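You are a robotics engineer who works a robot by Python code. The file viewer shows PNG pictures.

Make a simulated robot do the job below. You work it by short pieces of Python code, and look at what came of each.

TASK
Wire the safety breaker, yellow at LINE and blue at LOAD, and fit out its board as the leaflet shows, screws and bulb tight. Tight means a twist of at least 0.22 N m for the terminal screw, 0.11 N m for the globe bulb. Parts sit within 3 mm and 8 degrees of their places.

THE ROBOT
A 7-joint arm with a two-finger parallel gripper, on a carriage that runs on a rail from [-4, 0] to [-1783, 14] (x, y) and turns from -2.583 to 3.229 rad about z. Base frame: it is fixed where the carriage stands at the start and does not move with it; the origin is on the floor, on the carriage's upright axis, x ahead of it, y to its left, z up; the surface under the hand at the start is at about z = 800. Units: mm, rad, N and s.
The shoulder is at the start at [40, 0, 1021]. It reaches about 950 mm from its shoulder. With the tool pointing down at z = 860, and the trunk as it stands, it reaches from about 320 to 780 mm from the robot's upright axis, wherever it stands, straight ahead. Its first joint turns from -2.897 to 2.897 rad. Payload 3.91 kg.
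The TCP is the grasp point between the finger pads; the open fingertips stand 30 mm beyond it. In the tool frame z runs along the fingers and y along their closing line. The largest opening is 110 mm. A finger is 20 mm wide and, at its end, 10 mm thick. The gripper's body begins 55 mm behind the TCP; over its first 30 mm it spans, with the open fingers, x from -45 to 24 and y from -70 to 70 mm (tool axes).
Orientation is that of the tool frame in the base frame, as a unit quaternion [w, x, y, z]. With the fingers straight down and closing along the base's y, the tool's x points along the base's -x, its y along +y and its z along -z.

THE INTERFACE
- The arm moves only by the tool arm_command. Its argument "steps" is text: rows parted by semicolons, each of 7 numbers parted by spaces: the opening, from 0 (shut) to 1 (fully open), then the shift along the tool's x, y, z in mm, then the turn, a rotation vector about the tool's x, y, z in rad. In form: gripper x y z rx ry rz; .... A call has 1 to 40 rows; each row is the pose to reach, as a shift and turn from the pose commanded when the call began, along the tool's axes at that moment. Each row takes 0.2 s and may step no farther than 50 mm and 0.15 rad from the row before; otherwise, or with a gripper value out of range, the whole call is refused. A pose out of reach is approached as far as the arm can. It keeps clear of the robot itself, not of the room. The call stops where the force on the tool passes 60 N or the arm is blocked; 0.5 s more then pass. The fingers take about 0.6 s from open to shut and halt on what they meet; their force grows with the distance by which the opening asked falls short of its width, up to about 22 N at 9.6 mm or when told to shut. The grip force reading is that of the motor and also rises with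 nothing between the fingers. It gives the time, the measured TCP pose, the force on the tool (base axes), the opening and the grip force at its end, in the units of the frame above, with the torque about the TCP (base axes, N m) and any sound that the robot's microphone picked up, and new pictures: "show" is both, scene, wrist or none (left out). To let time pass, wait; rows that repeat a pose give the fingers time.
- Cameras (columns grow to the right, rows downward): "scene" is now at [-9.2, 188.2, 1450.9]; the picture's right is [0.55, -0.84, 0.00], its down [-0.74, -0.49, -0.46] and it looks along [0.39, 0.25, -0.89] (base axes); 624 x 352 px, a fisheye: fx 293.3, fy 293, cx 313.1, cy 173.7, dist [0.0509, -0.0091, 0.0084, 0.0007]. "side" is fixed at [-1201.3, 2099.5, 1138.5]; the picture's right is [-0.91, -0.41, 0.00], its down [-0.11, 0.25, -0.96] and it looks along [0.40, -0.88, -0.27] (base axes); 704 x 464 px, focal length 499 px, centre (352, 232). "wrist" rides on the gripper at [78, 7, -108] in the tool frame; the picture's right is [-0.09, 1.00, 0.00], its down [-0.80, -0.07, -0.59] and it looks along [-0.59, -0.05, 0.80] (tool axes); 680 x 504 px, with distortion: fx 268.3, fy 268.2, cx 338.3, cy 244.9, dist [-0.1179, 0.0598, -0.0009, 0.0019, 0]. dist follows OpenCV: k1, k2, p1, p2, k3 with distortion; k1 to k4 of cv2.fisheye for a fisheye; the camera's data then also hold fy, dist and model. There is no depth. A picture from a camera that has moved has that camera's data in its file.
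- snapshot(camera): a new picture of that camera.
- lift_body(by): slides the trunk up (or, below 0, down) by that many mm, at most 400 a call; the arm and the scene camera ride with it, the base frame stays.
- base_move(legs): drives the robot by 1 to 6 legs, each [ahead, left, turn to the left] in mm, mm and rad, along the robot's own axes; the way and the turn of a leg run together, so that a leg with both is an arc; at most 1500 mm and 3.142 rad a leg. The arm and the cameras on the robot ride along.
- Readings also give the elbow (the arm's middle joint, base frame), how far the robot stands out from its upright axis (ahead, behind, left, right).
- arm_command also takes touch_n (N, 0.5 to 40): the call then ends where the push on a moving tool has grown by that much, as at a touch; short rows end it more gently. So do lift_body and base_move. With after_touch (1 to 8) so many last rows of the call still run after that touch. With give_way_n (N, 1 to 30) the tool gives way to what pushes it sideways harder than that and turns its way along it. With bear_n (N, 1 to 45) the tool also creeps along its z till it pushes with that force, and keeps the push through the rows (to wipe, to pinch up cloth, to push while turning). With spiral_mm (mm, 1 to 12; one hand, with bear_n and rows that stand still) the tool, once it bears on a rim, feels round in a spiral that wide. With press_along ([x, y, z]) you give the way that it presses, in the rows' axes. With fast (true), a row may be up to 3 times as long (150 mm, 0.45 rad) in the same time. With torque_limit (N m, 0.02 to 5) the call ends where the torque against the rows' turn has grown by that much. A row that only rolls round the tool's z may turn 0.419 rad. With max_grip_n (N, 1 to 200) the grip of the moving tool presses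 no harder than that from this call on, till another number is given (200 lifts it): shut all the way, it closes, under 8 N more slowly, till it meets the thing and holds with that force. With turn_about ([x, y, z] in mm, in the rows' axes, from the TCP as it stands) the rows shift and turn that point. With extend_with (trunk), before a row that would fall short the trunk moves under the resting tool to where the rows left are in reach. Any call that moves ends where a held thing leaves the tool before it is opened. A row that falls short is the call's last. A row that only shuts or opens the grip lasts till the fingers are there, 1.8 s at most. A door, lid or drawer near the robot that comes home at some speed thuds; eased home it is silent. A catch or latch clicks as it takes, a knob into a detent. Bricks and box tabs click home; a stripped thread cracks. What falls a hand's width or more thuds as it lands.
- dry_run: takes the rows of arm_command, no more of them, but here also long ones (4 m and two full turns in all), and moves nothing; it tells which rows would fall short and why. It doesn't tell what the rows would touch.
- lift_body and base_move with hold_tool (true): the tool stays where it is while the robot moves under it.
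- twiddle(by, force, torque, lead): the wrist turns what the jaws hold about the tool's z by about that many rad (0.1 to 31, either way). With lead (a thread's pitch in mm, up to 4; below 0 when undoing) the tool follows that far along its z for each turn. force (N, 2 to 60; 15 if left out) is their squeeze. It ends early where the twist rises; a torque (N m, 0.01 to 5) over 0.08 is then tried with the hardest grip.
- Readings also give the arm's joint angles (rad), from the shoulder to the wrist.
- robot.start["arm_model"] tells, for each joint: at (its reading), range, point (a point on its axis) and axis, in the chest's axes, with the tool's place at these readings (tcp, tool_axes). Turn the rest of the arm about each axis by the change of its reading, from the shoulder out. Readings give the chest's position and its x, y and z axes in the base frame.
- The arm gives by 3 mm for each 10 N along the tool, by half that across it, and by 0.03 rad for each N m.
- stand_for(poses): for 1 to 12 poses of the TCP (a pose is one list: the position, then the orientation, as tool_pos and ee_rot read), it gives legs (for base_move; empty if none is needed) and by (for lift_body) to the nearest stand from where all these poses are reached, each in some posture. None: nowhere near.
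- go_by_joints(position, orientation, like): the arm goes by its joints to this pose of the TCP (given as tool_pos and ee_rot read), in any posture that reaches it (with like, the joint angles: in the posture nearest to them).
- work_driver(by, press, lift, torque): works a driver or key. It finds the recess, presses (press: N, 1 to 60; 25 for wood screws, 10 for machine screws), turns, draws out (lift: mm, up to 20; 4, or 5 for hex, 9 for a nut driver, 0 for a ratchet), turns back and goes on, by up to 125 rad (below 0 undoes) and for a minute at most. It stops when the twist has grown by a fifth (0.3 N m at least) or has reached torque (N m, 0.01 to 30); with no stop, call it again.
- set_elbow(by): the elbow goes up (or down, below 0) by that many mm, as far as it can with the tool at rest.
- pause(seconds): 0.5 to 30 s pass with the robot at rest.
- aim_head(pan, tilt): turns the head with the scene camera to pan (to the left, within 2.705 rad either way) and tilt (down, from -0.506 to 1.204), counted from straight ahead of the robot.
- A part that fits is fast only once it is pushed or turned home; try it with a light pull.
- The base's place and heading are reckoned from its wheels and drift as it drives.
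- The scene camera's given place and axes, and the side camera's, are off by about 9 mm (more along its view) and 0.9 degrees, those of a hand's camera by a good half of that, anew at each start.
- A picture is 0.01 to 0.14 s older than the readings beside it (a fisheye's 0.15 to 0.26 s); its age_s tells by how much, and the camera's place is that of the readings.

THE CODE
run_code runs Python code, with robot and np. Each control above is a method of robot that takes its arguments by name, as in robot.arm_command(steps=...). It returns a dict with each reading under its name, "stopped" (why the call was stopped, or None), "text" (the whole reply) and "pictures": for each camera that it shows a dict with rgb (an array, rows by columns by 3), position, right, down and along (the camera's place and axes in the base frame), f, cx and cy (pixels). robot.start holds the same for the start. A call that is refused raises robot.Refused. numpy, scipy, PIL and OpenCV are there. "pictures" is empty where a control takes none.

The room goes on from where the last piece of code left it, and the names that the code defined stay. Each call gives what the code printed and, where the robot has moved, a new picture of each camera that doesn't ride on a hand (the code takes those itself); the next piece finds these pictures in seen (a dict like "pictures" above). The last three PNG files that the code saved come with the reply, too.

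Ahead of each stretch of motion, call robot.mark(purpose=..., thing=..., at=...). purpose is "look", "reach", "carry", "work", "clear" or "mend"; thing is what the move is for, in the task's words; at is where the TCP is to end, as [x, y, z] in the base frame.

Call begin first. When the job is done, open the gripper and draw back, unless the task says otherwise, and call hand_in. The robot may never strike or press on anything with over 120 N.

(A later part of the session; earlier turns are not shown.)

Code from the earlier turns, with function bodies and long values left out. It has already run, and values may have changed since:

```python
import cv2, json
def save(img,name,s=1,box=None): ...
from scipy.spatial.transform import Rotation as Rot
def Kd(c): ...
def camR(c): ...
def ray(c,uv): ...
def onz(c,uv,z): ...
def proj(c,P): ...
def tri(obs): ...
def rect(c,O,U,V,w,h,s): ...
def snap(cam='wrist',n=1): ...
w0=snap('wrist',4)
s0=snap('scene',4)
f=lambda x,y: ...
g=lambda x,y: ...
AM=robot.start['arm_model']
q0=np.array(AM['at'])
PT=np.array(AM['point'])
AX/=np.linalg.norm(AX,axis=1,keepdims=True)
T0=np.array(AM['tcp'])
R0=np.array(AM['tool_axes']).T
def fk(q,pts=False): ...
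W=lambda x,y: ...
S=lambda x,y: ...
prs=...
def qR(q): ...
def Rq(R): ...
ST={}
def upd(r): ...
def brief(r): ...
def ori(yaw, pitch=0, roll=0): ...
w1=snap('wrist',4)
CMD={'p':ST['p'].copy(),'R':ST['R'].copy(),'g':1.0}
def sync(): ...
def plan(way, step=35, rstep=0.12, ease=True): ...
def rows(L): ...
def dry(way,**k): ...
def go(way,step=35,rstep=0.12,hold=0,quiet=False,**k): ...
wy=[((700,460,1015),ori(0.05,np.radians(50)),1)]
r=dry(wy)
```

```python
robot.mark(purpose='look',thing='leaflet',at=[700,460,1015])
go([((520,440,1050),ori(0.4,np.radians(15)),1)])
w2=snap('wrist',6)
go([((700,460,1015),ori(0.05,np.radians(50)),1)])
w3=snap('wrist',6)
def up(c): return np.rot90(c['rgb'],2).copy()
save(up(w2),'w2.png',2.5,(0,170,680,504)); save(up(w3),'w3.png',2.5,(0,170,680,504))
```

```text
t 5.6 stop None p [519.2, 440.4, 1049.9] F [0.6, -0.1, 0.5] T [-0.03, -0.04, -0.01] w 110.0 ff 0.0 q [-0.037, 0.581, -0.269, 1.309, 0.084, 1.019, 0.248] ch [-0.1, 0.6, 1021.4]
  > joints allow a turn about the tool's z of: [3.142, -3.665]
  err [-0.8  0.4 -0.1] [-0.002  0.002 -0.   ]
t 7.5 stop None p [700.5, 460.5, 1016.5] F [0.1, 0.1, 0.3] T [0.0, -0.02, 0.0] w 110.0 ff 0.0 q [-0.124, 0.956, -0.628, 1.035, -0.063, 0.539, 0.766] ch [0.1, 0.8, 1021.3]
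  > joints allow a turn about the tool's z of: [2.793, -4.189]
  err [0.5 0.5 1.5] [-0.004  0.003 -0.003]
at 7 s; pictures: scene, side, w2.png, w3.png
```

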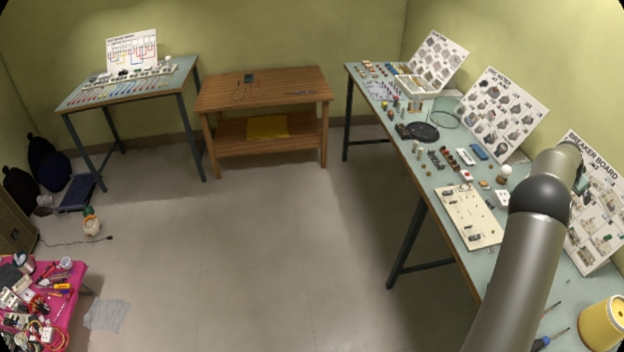

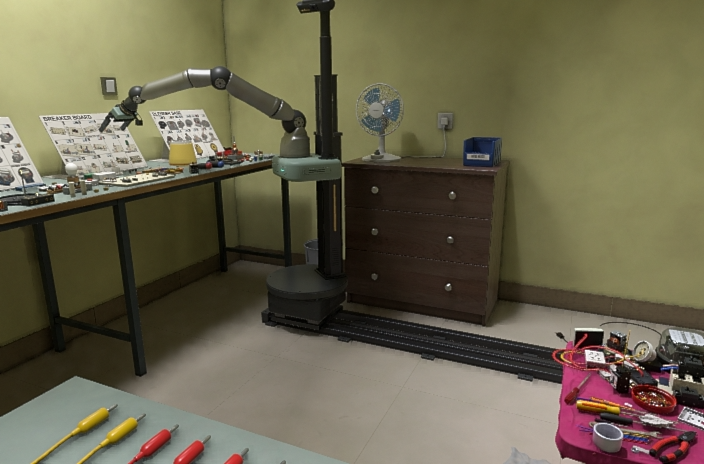

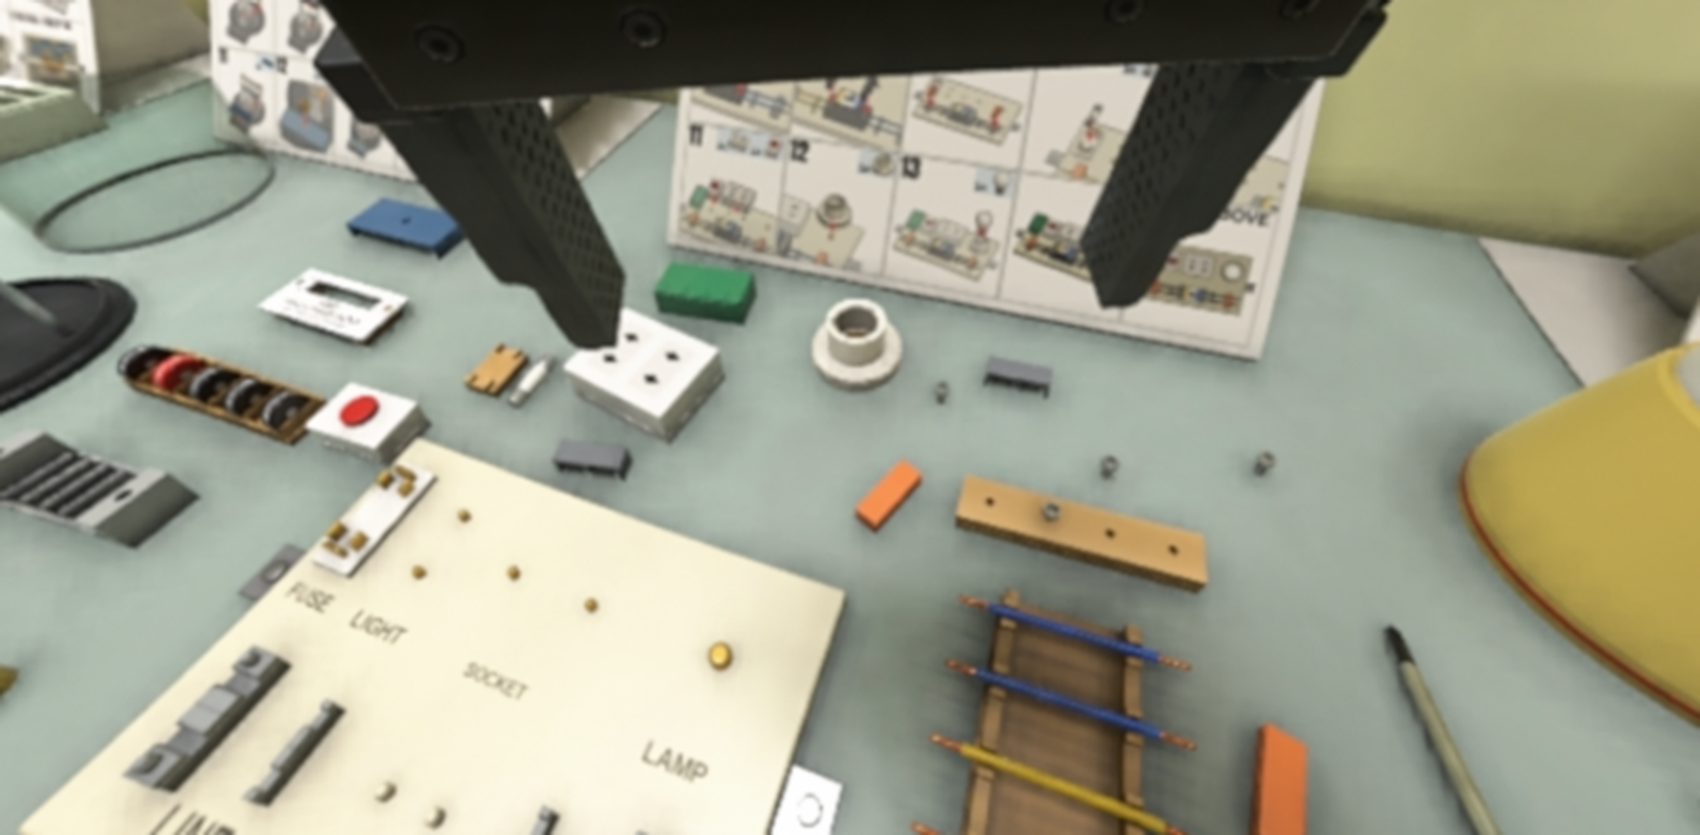

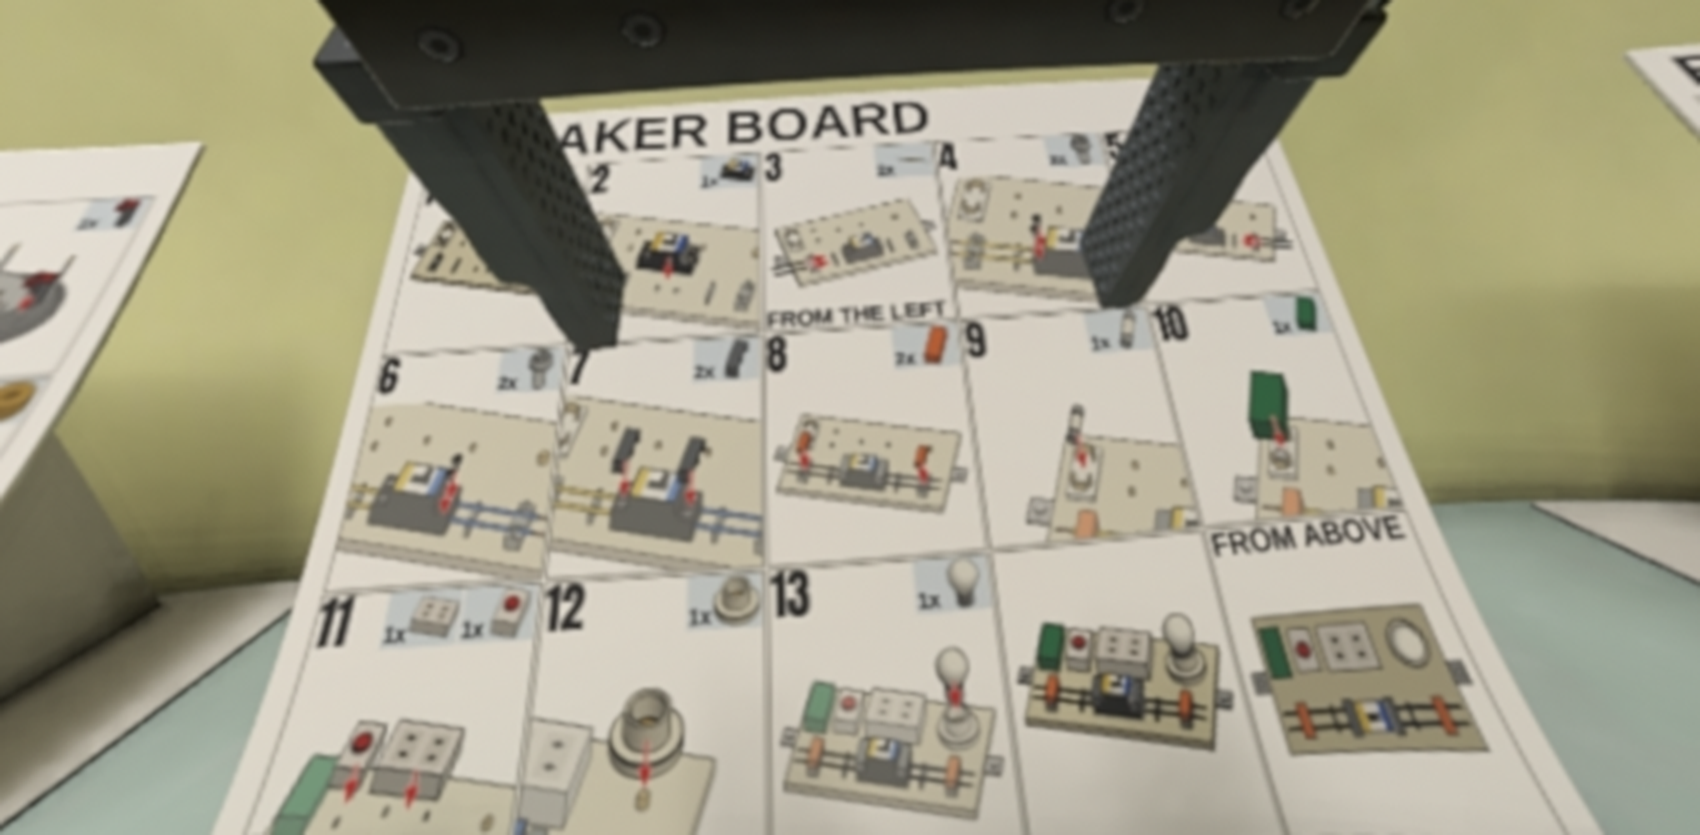

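```python
def topv(c,z,x0,x1,y0,y1,s,grid=50):
    im=rect(c,(x1,y1,z),(0,-1,0),(-1,0,0),y1-y0,x1-x0,s).copy()
    for y in range(int(np.ceil(y0/grid))*grid,int(y1)+1,grid):
        u=int((y1-y)*s); cv2.line(im,(u,0),(u,12),(255,0,0)); cv2.putText(im,str(y),(u+2,24),0,.45,(255,0,0))
    for x in range(int(np.ceil(x0/grid))*grid,int(x1)+1,grid):
        v=int((x1-x)*s); cv2.line(im,(0,v),(12,v),(255,0,0)); cv2.putText(im,str(x),(14,v+4),0,.45,(255,0,0))
    return im
save(topv(w2,800,380,800,200,850,2.5),'t2.png')
save(topv(w1,800,380,800,100,750,2.5),'t1.png')
V=np.array([-0.45,0,-0.893])
L=rect(w3,(915,720,1060),(0,-1,0),V,480,310,3.6); save(L,'leaf.png')
```

```text
at 7 s; pictures: t2.png, t1.png, leaf.png
```

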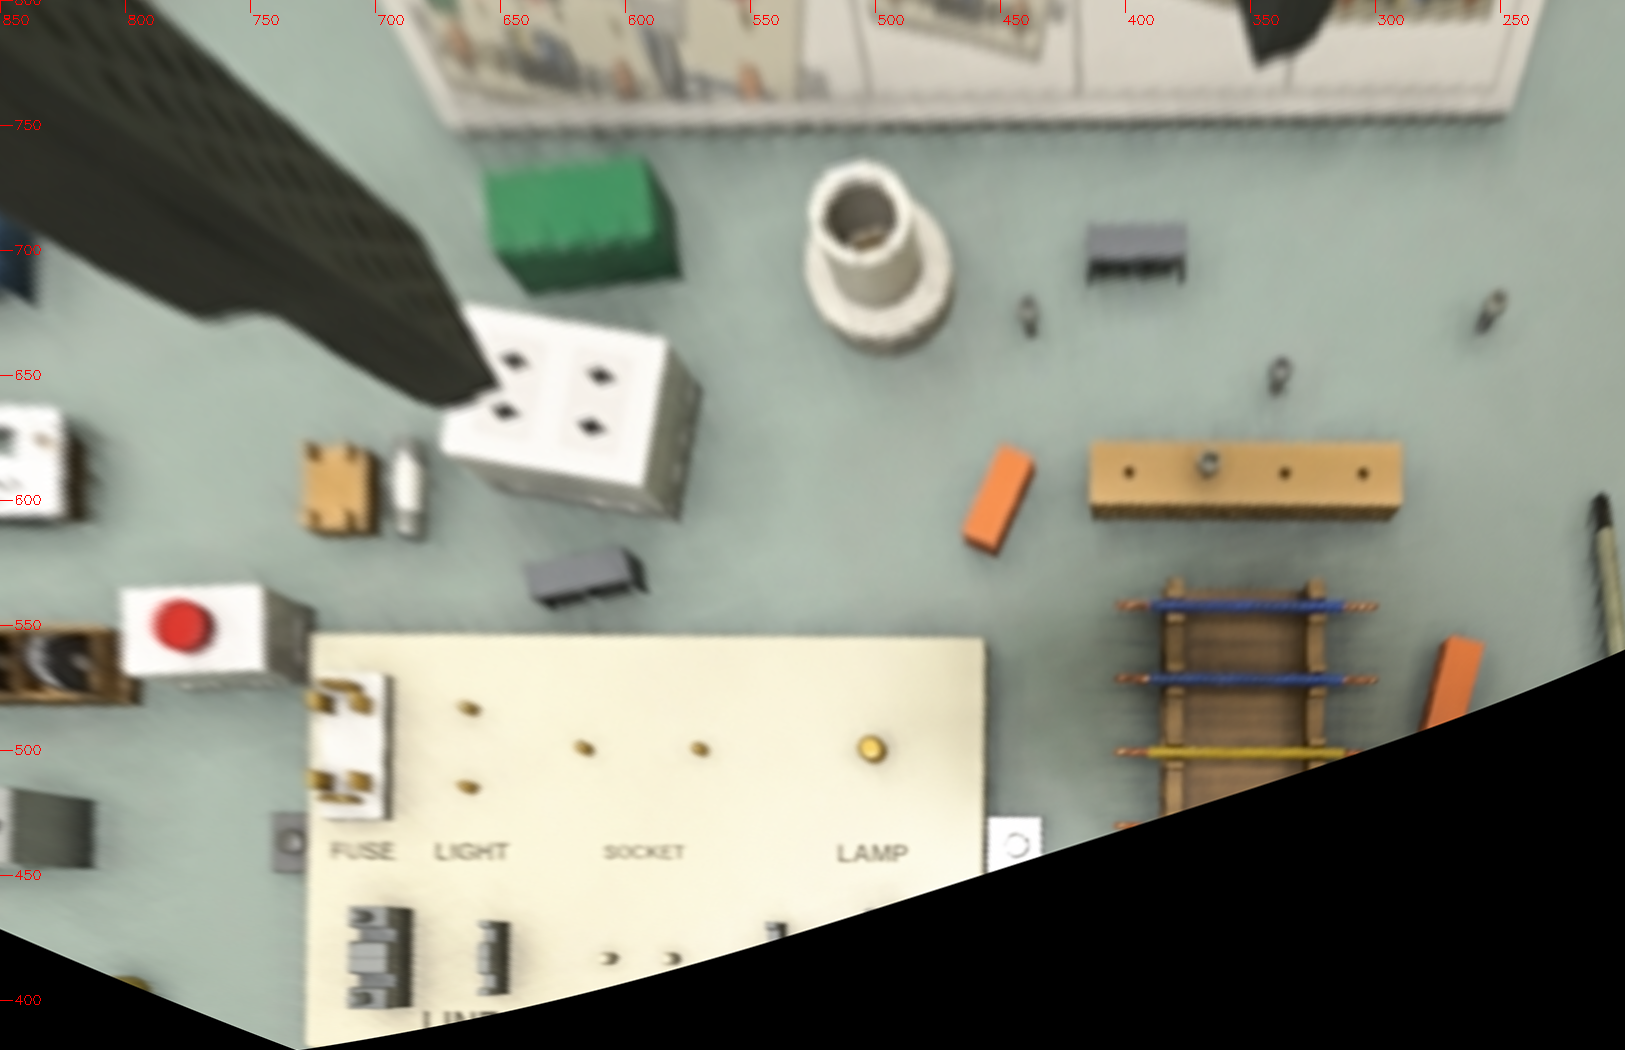

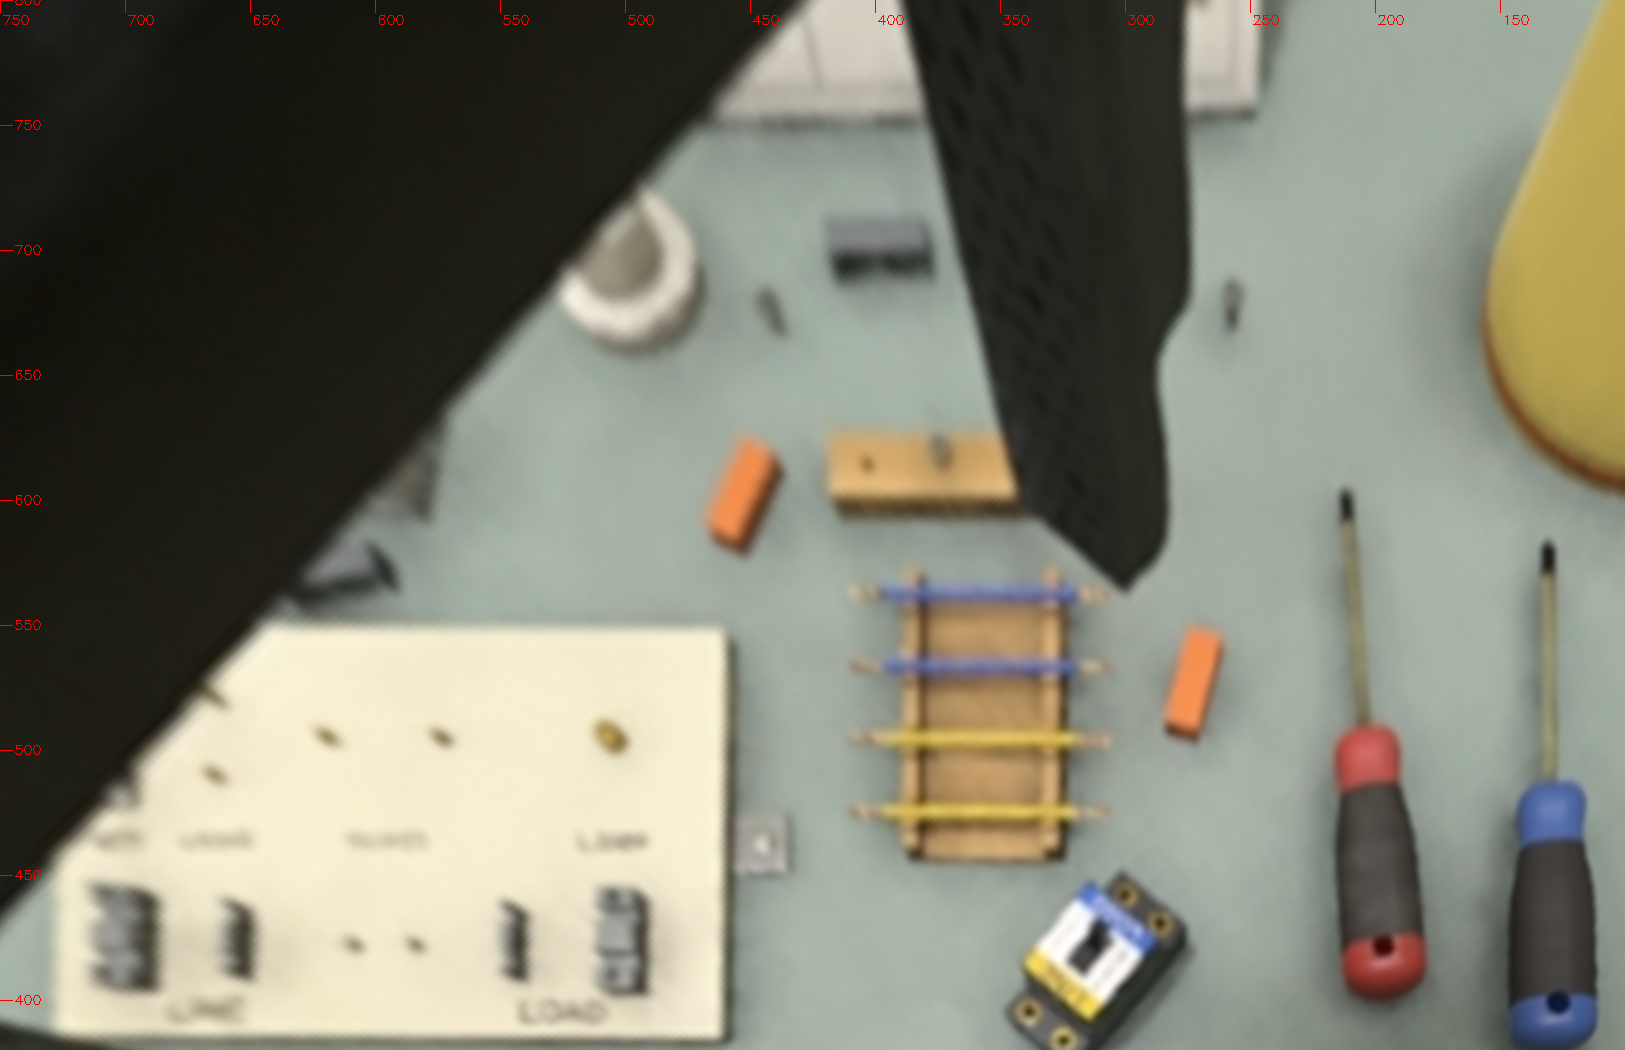

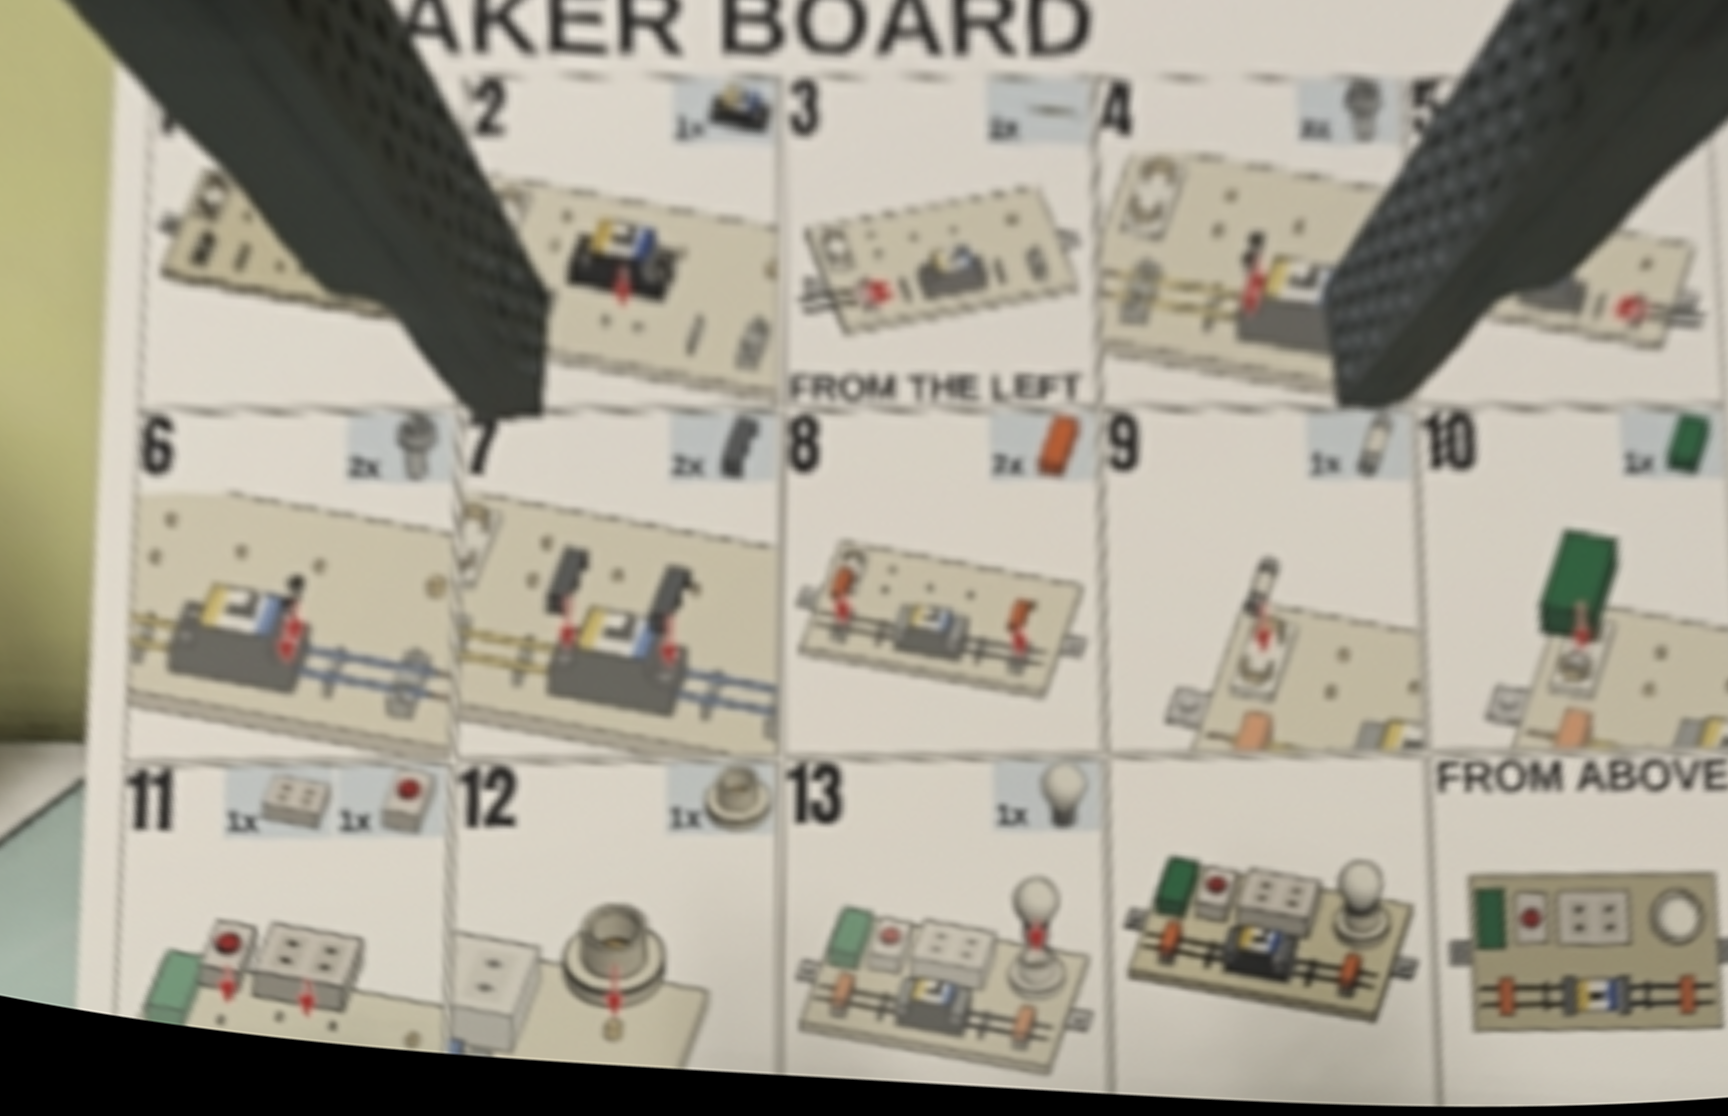

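```python
def sharp(im,s=1.0,a=1.0):
    f=im.astype(np.float32); b=cv2.GaussianBlur(f,(0,0),s); return np.clip(f+a*(f-b),0,255).astype(np.uint8)
def crop(c,P,half=30,s=8,rot=True,gam=1.0,sh=1.0):
    u,v=proj(c,P) if len(P)==3 else P
    u,v=int(round(u)),int(round(v)); im=np.pad(sharp(c['rgb'],1.0,sh),((half*2,half*2),(half*2,half*2),(0,0)))[v+half:v+3*half,u+half:u+3*half]
    if im.shape[:2]!=(2*half,2*half): im=np.zeros((2*half,2*half,3),np.uint8)
    im=cv2.resize(im,None,fx=s,fy=s,interpolation=cv2.INTER_CUBIC)
    im=(255*(im/255.)**gam).astype(np.uint8)
    return np.rot90(im,2).copy() if rot else im
def grid(ims,n):
    ims=list(ims)
    while len(ims)%n: ims.append(np.zeros_like(ims[0]))
    return np.vstack([np.hstack(ims[i:i+n]) for i in range(0,len(ims),n)])
w3=snap('wrist',16)
U=lambda x,y:(679-x/2.5,503-170-y/2.5)
save(grid([crop(w3,U(*p),48,6) for p in [(660,450),(865,440),(1365,660),(1120,680),(850,235),(450,460)]],3),'a.png')
save(grid([crop(w2,p,24,8,gam=.8) for p in [(697,397,808),(568,612,808),(670,437,806),(605,365,818),(417,698,815),(417,650,815),(500,705,815),(603,698,805)]],4),'b.png')
```

```text
at 7 s; pictures: a.png, b.png
```

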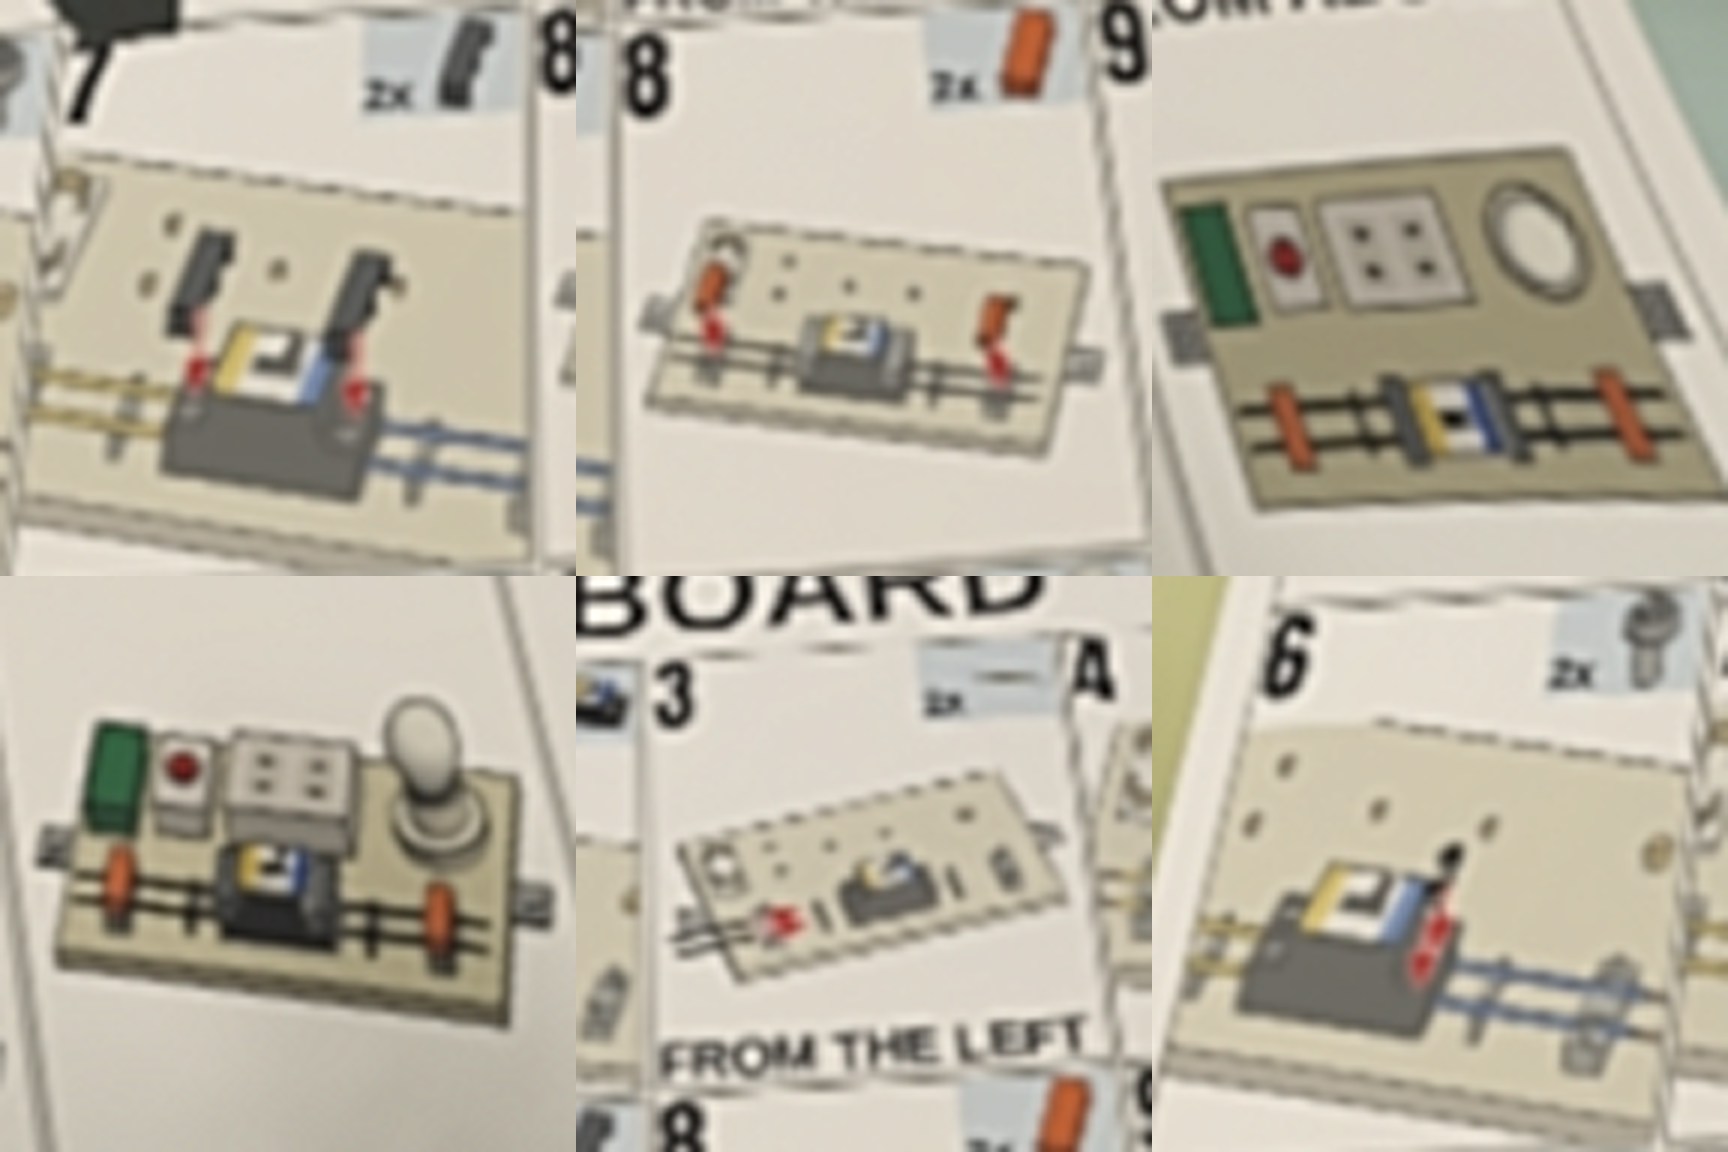

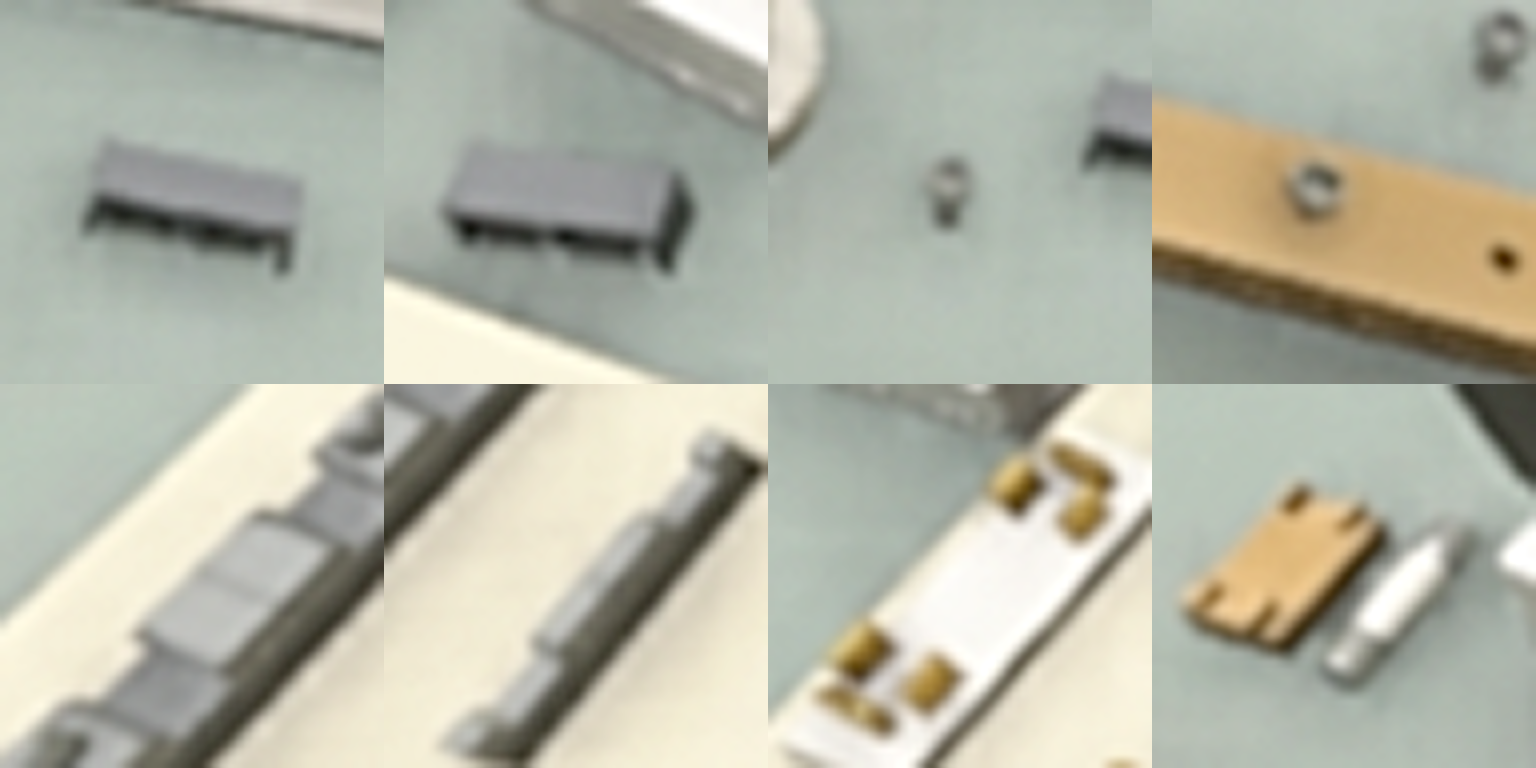

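```python
VW={}
def look(name,n=6):
    c=snap('wrist',n); c['tp']=ST['p'].copy(); c['tR']=ST['R'].copy(); VW[name]=c; return c
def toolpose_of(c):
    return c
for n,c in dict(w1=w1,w2=w2,w3=w3).items(): VW[n]=c
robot.mark(purpose='reach',thing='safety breaker',at=[410,315,900])
go([((560,540,1000),ori(0.1,np.radians(25)),1),((465,585,915),ori(0.15,0),1)])
c=look('A'); save(sharp(up(c)),'a.png',2.5,(0,170,680,504))
go([((405,318,915),ori(np.radians(51),0),0.95)])
c=look('B'); save(sharp(up(c)),'b.png',2.5,(0,170,680,504))
```

```text
t 9.8 stop None p [465.3, 582.9, 912.8] F [0.2, 0.1, -0.5] T [-0.03, 0.01, 0.01] w 110.0 ff 0.1 q [-0.136, 1.058, -0.239, 0.792, 0.213, 1.309, 0.668] ch [-0.0, 0.8, 1021.3]
  > joints allow a turn about the tool's z of: [2.443, -4.014]
  err [ 0.3 -2.1 -2.2] [ 0.    -0.    -0.002]
t 11.9 stop None p [404.9, 319.0, 916.4] F [0.4, 0.3, -1.1] T [-0.01, -0.04, 0.01] w 107.2 ff 0.1 q [0.113, 0.436, -0.108, 1.923, 0.065, 0.782, -0.297] ch [-0.1, 0.9, 1021.3]
  > joints allow a turn about the tool's z of: [4.189, -3.665]
  err [-0.1  1.   1.4] [ 0.001 -0.006  0.003]
at 12 s; pictures: scene, side, a.png, b.png
```

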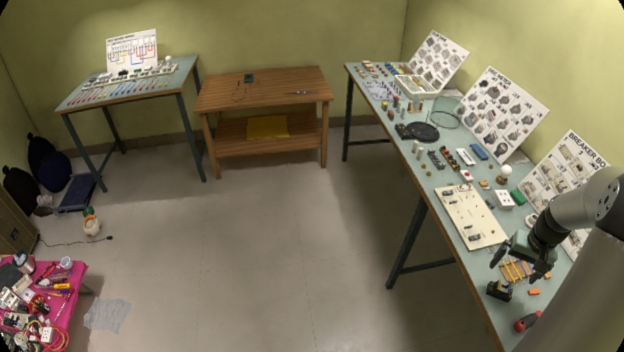

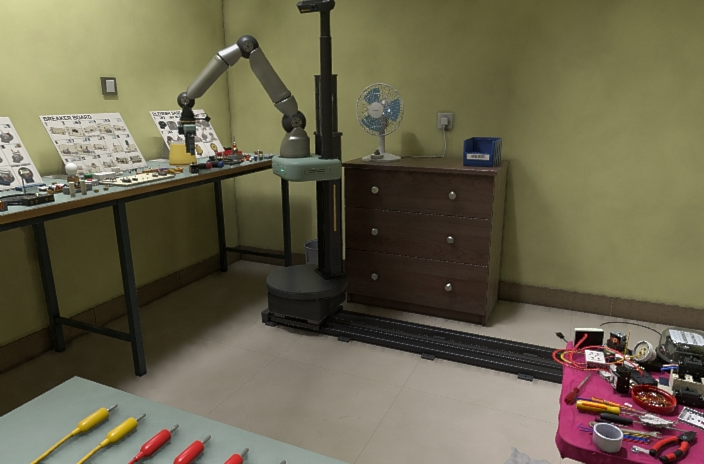

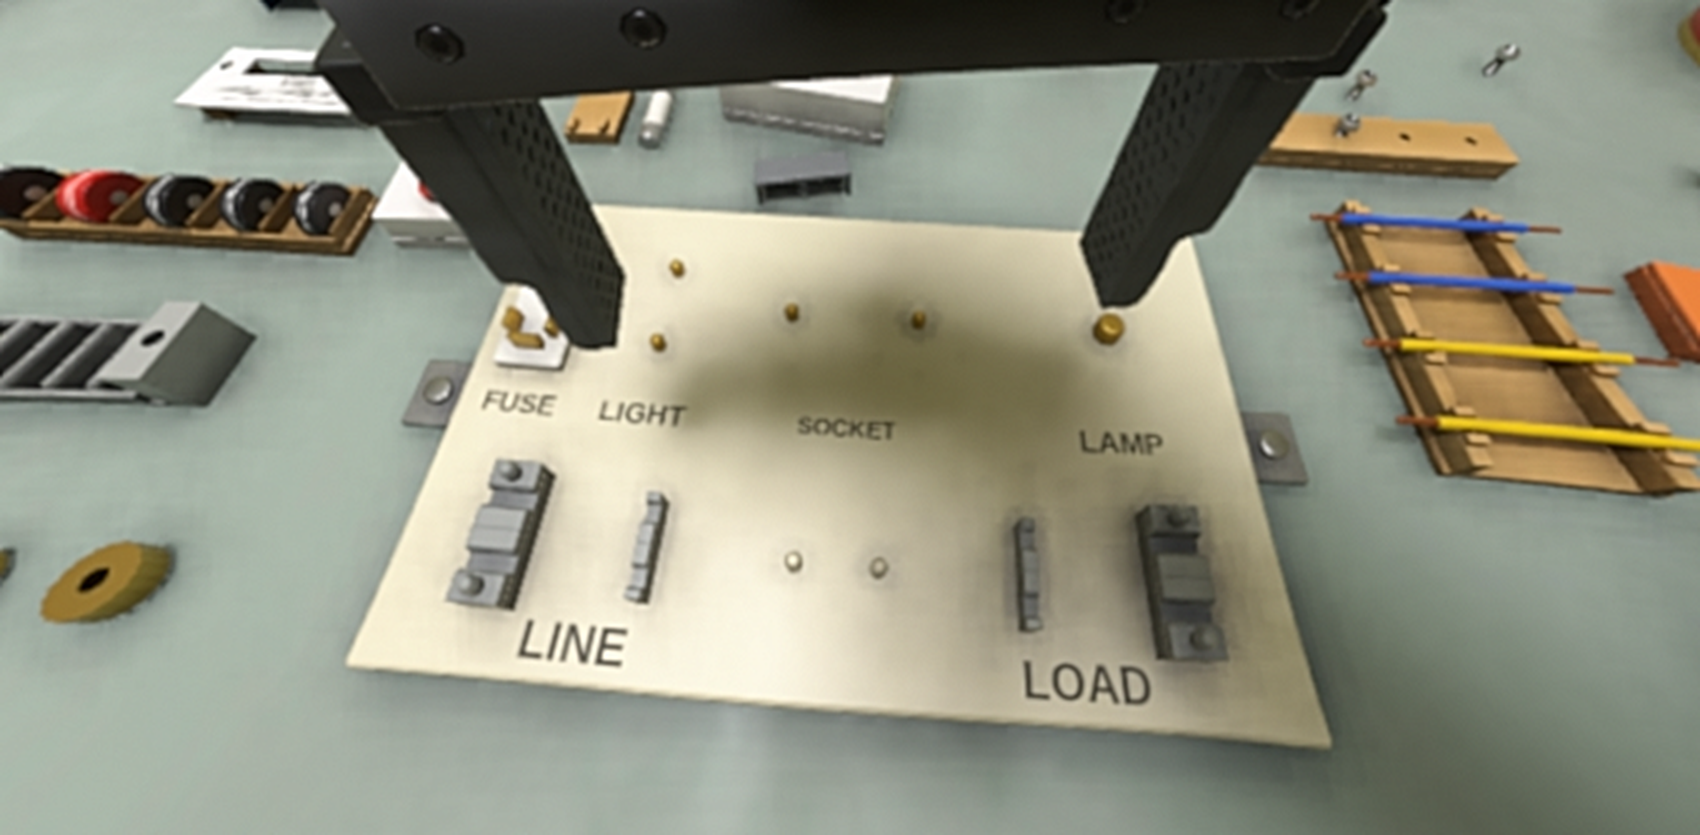

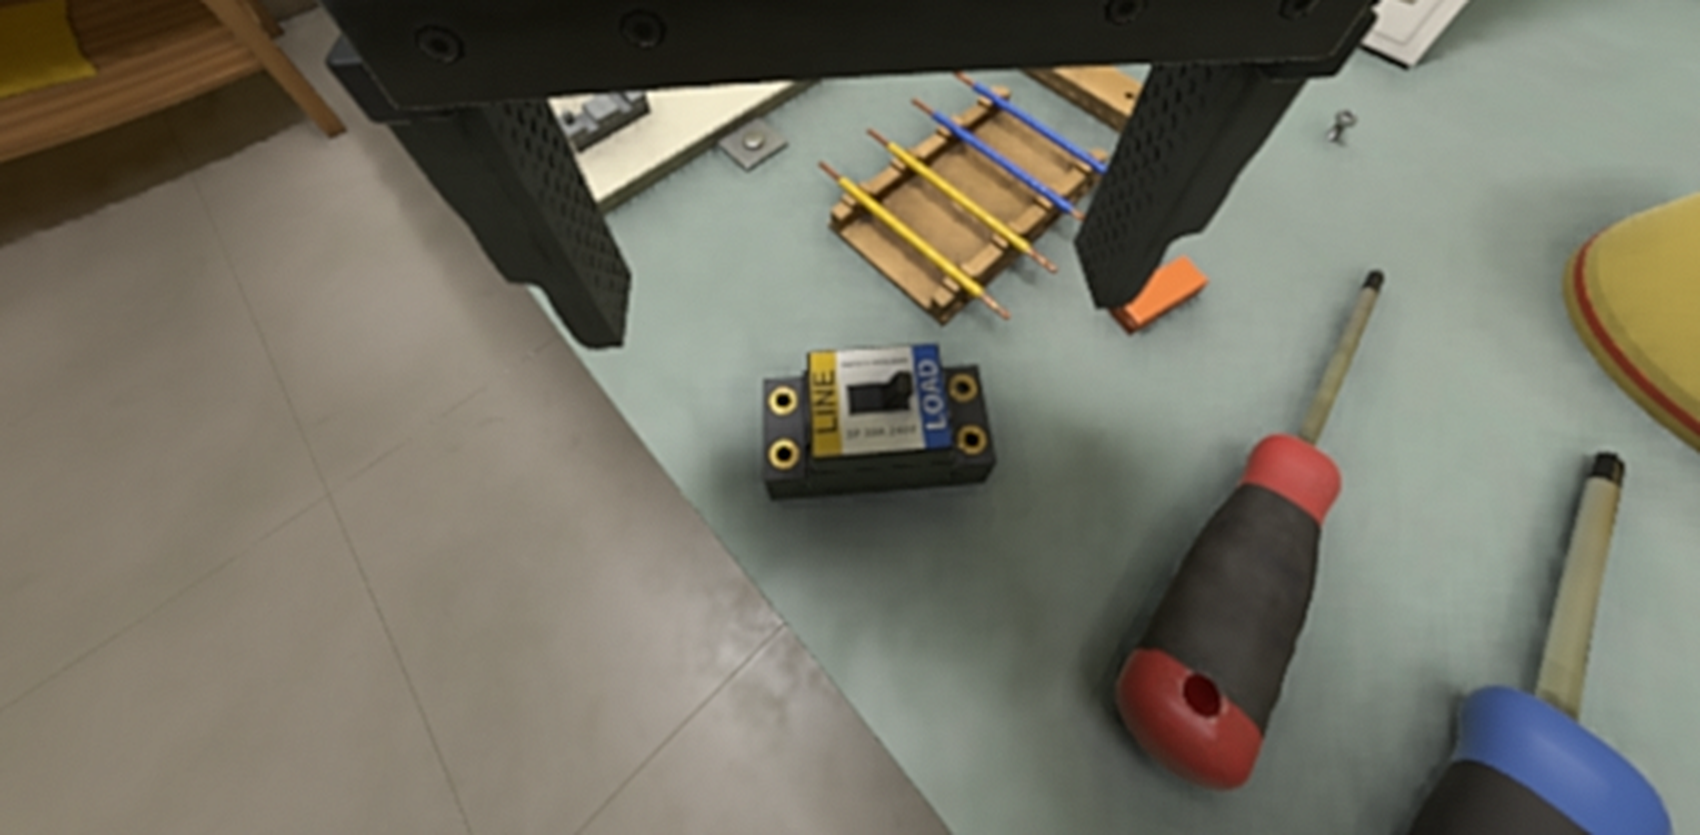

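```python
from scipy.optimize import least_squares
HE={'x':np.zeros(6)}
def cc(c,x=None):
    if isinstance(c,str): c=VW[c]
    x=HE['x'] if x is None else x
    R=camR(c); R2=R@Rot.from_rotvec(x[:3]).as_matrix(); d=dict(c)
    d['position']=np.array(c['position'])+R@x[3:6]; d['right'],d['down'],d['along']=R2.T
    return d
def patch(c,P,h,s):
    return rect(c,(P[0]+h,P[1]+h,P[2]),(0,-1,0),(-1,0,0),2*h,2*h,s)
def match(ref,c,Pr,P,h,srch=8,s=4):
    a=patch(ref,Pr,h,s).astype(np.float32); b=patch(c,P,h+srch,s).astype(np.float32)
    hp=lambda im:cv2.GaussianBlur(im,(0,0),2.5)-cv2.GaussianBlur(im,(0,0),14)
    a=hp(patch(ref,Pr,h+srch,s).astype(np.float32))[srch*s:-srch*s,srch*s:-srch*s]; b=hp(b)
    m=cv2.matchTemplate(b,a,cv2.TM_CCOEFF_NORMED); _,mx,_,(u,v)=cv2.minMaxLoc(m)
    du=dv=0
    if 0<u<m.shape[1]-1 and 0<v<m.shape[0]-1:
        du=.5*(m[v,u-1]-m[v,u+1])/(m[v,u-1]-2*m[v,u]+m[v,u+1]); dv=.5*(m[v-1,u]-m[v+1,u])/(m[v-1,u]-2*m[v,u]+m[v+1,u])
    Q=np.array(P,float)+np.array([-((v+dv)/s-srch),-((u+du)/s-srch),0])
    return proj(c,Q),mx
UP=lambda x,y:np.array([679-(x+.5)/2.5+.5,503-170-(y+.5)/2.5+.5])
FE={'LINE':('A',UP(572,644),808,13,['w1']),'LOAD':('A',UP(1087,684),808,13,['w1']),'LAMP':('A',UP(1121,443),808,12,['w1','w2']),
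'SOCKET':('A',UP(846,429),808,14,['w1','w2']),'LIGHT':('A',UP(643,413),808,12,['w1','w2']),'FUSE':('A',UP(519,404),808,10,['w2']),
'cFR':('A',UP(1330,746),808,8,['w1']),'cBR':('w2',UP(845,593),808,8,['w1','A']),'tabR':('A',UP(1273,445),802,9,['w1','w2','B']),'tabL':('A',UP(438,391),802,9,['w2']),
'h3':('w2',UP(1110,533),812,5,['A']),'h4':('w2',UP(1173,550),812,5,['A']),'h1':('w2',UP(990,501),812,5,['w1']),
'r1':('B',UP(783,400),828,5,['w1']),'r2':('B',UP(783,453),828,5,['w1']),'r3':('B',UP(963,387),828,5,['w1']),'r4':('B',UP(971,439),828,5,['w1']),
'y1L':('B',UP(840,179),817,6,['w1','A']),'y2L':('B',UP(888,146),817,6,['w1','A','w2']),'b1L':('B',UP(934,115),817,6,['w1','A','w2']),'y2R':('B',UP(1029,250),817,6,['w1','A']),'y1R':('B',UP(981,290),817,6,['w1']),
'b2L':('w2',UP(986,606),817,6,['w1','A']),'b2R':('w2',UP(1158,657),817,6,['A']),'b1R':('w2',UP(1160,735),817,6,['A']),
'scr3':('B',UP(1345,121),812,5,['w1','w2','A']),'red':('B',UP(1202,694),830,8,['w1']),'rtip':('B',UP(1373,281),808,7,['w1','w2']),'btip':('B',UP(1607,466),808,7,['w1'])}
PTS={k:onz(cc(v[0]),v[1],v[2]) for k,v in FE.items()}
OBS={}
def rematch(srch=8):
    for k,(rv,uv,z,h,vs) in FE.items():
        Pr=onz(cc(rv),uv,PTS[k][2]); OBS[k]={rv:np.array(uv)}
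        for v in vs:
            o,m=match(cc(rv),cc(v),Pr,Pr,h,srch)
            if m>0.6: OBS[k][v]=o
            else: print('weak',k,v,round(m,2))
def BA(verbose=True):
    ks=[k for k in OBS if len(OBS[k])>1]; vs=sorted({v for k in ks for v in OBS[k]})
    def res(x):
        cs={v:cc(v,x[:6]) for v in vs}; P=x[6:].reshape(-1,3); out=[x[:3]/0.006,x[3:6]/3.5]
        for v in vs:
            idx=[i for i,k in enumerate(ks) if v in OBS[k]]
            out.append(((proj(cs[v],P[idx]).reshape(-1,2)-np.array([OBS[ks[i]][v] for i in idx]))/0.3).ravel())
        return np.concatenate(out)
    s=least_squares(res,np.r_[HE['x'],np.concatenate([PTS[k] for k in ks])],loss='soft_l1',x_scale=np.r_[[.002]*3,np.ones(3+3*len(ks))])
    HE['x']=s.x[:6]; C=np.linalg.inv(s.jac.T@s.jac)
    for i,k in enumerate(ks): PTS[k]=s.x[6+3*i:9+3*i]
    print('HE',np.degrees(s.x[:3]),s.x[3:6],'sd',np.degrees(np.sqrt(np.diag(C))[:3]),np.sqrt(np.diag(C))[3:6],'rms',np.sqrt(np.mean(s.fun[6:]**2))*.3)
    if verbose:
        for k in ks: print(k,np.round(PTS[k],1),{v:round(float(np.linalg.norm(proj(cc(v),PTS[k])-o)),1) for v,o in OBS[k].items()})
rematch(); BA(False); rematch(4); BA()
```

```text
weak tabR w1 0.47
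weak tabR w2 0.3
weak tabR B 0.56
weak r3 w1 0.55
weak b1L A 0.59
weak b1L w2 0.51
weak b2L A 0.56
weak scr3 w2 0.55
HE [-0.316 -0.146 -0.315] [ 1.469 -3.104  0.491] sd [0.082 0.073 0.13 ] [0.809 2.168 1.076] rms 0.3673727775587318
weak cBR A 0.59
weak tabR w2 0.18
weak tabR B 0.4
weak r3 w1 0.55
weak b1L A 0.43
weak b1L w2 0.51
weak b2L A 0.55
weak scr3 w2 0.55
weak scr3 A 0.53
HE [-0.359 -0.13  -0.318] [ 1.49  -3.542  0.449] sd [0.079 0.075 0.137] [0.855 2.318 1.122] rms 0.2726536285652535
LINE [391.2 653.1 812.7] {'A': 0.1, 'w1': 0.4}
LOAD [390.9 515.7 812.7] {'A': 0.1, 'w1': 0.3}
LAMP [456.9 496.6 812.4] {'A': 0.1, 'w1': 0.2, 'w2': 0.2}
SOCKET [457.1 584.  811.9] {'A': 0.2, 'w1': 0.7, 'w2': 0.3}
LIGHT [457.7 649.9 810.8] {'A': 0.1, 'w1': 0.8, 'w2': 0.2}
FUSE [457.5 692.6 809.4] {'A': 0.1, 'w2': 0.1}
cFR [381.9 455.7 811.8] {'A': 0.1, 'w1': 0.2}
cBR [538.5 454.  813.4] {'w2': 0.0, 'w1': 0.0}
tabR [460.6 441.7 805.3] {'A': 0.1, 'w1': 0.4}
tabL [461.6 726.2 804.2] {'A': 0.2, 'w2': 0.5}
h3 [602.7 339.4 814.3] {'w2': 0.2, 'A': 0.2}
h4 [602.2 309.7 814.3] {'w2': 0.1, 'A': 0.1}
h1 [602.4 398.7 814.9] {'w2': 0.0, 'w1': 0.0}
r1 [387.7 333.7 826.7] {'B': 0.1, 'w1': 0.2}
r2 [377.1 321.4 825.7] {'B': 0.1, 'w1': 0.2}
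r4 [417.8 284.8 833. ] {'B': 0.1, 'w1': 0.1}
y1L [466.1 392.  817.9] {'B': 0.4, 'w1': 0.4, 'A': 0.1}
y2L [492.8 392.1 818.7] {'B': 0.7, 'w1': 1.3, 'A': 0.6, 'w2': 0.6}
b1L [518.7 388.9 821.4] {'B': 0.0, 'w1': 0.0}
y2R [500.2 320.2 808. ] {'B': 0.9, 'w1': 0.6, 'A': 0.2}
y1R [467.9 319.8 817. ] {'B': 0.0, 'w1': 0.0}
b2L [550.3 391.6 817.5] {'w2': 0.2, 'w1': 0.8}
b2R [550.1 318.6 818.9] {'w2': 0.4, 'A': 0.4}
b1R [522.2 318.4 818.6] {'w2': 0.6, 'A': 0.9}
scr3 [665.2 258.3 815.1] {'B': 0.1, 'w1': 0.2}
red [412.  202.1 827.1] {'B': 0.1, 'w1': 0.3}
rtip [592.4 213.7 806.3] {'B': 0.2, 'w1': 0.4, 'w2': 0.3}
btip [574.6 133.4 804.4] {'B': 0.2, 'w1': 0.5}
at 12 s; pictures: none, as the robot has not moved
```

```python
def overlay(c,pts,center,half=40,s=8,lines=(),gam=1.0,sh=1.0,col=(255,0,0)):
    u,v=proj(c,center) if len(center)==3 else center
    u,v=int(round(u)),int(round(v)); im=crop(c,(u,v),half,s,False,gam,sh)
    T=lambda P:((proj(c,P).reshape(-1,2)-[u-half,v-half]+.5)*s-.5)
    for L in lines:
        L=np.array(L,float); D=np.concatenate([np.linspace(L[i],L[i+1],8) for i in range(len(L)-1)])
        cv2.polylines(im,[np.round(T(D)*16).astype(np.int32)],False,col,1,cv2.LINE_AA,4)
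    if len(pts):
        for q in T(pts): cv2.drawMarker(im,(int(round(q[0])),int(round(q[1]))),(0,255,0),cv2.MARKER_CROSS,9,1)
    return np.rot90(im,2).copy()
NR=np.array([[-0.09,1,0],[-0.8,-0.07,-0.59],[-0.59,-0.05,0.8]]).T
for n in 'AB':
    c=VW[n]; print(c['tR'].T@(c['position']-c['tp']), (c['tR'].T@camR(c)).T.ravel())
def tl(c,P): return c['tp']+np.array(P,float)@c['tR'].T
c=cc('A'); ims=[]
for sg in (1,-1):
    Ls=[tl(c,[[10,sg*55,-10],[10,sg*55,30],[-10,sg*55,30],[-10,sg*55,-10]]),tl(c,[[10,sg*55,30],[10,sg*65,30],[10,sg*65,0]])]
    ims.append(overlay(c,[],tl(c,[0,sg*58,5]),55,7,Ls,gam=.55))
save(grid(ims,2),'a.png')
```

```text
[  78.793    5.897 -108.6  ] [-0.087  0.996  0.001 -0.8   -0.069 -0.595 -0.593 -0.052  0.803]
[  77.158    6.866 -109.383] [-0.089  0.996 -0.005 -0.801 -0.074 -0.594 -0.592 -0.049  0.804]
at 12 s; pictures: a.png
```

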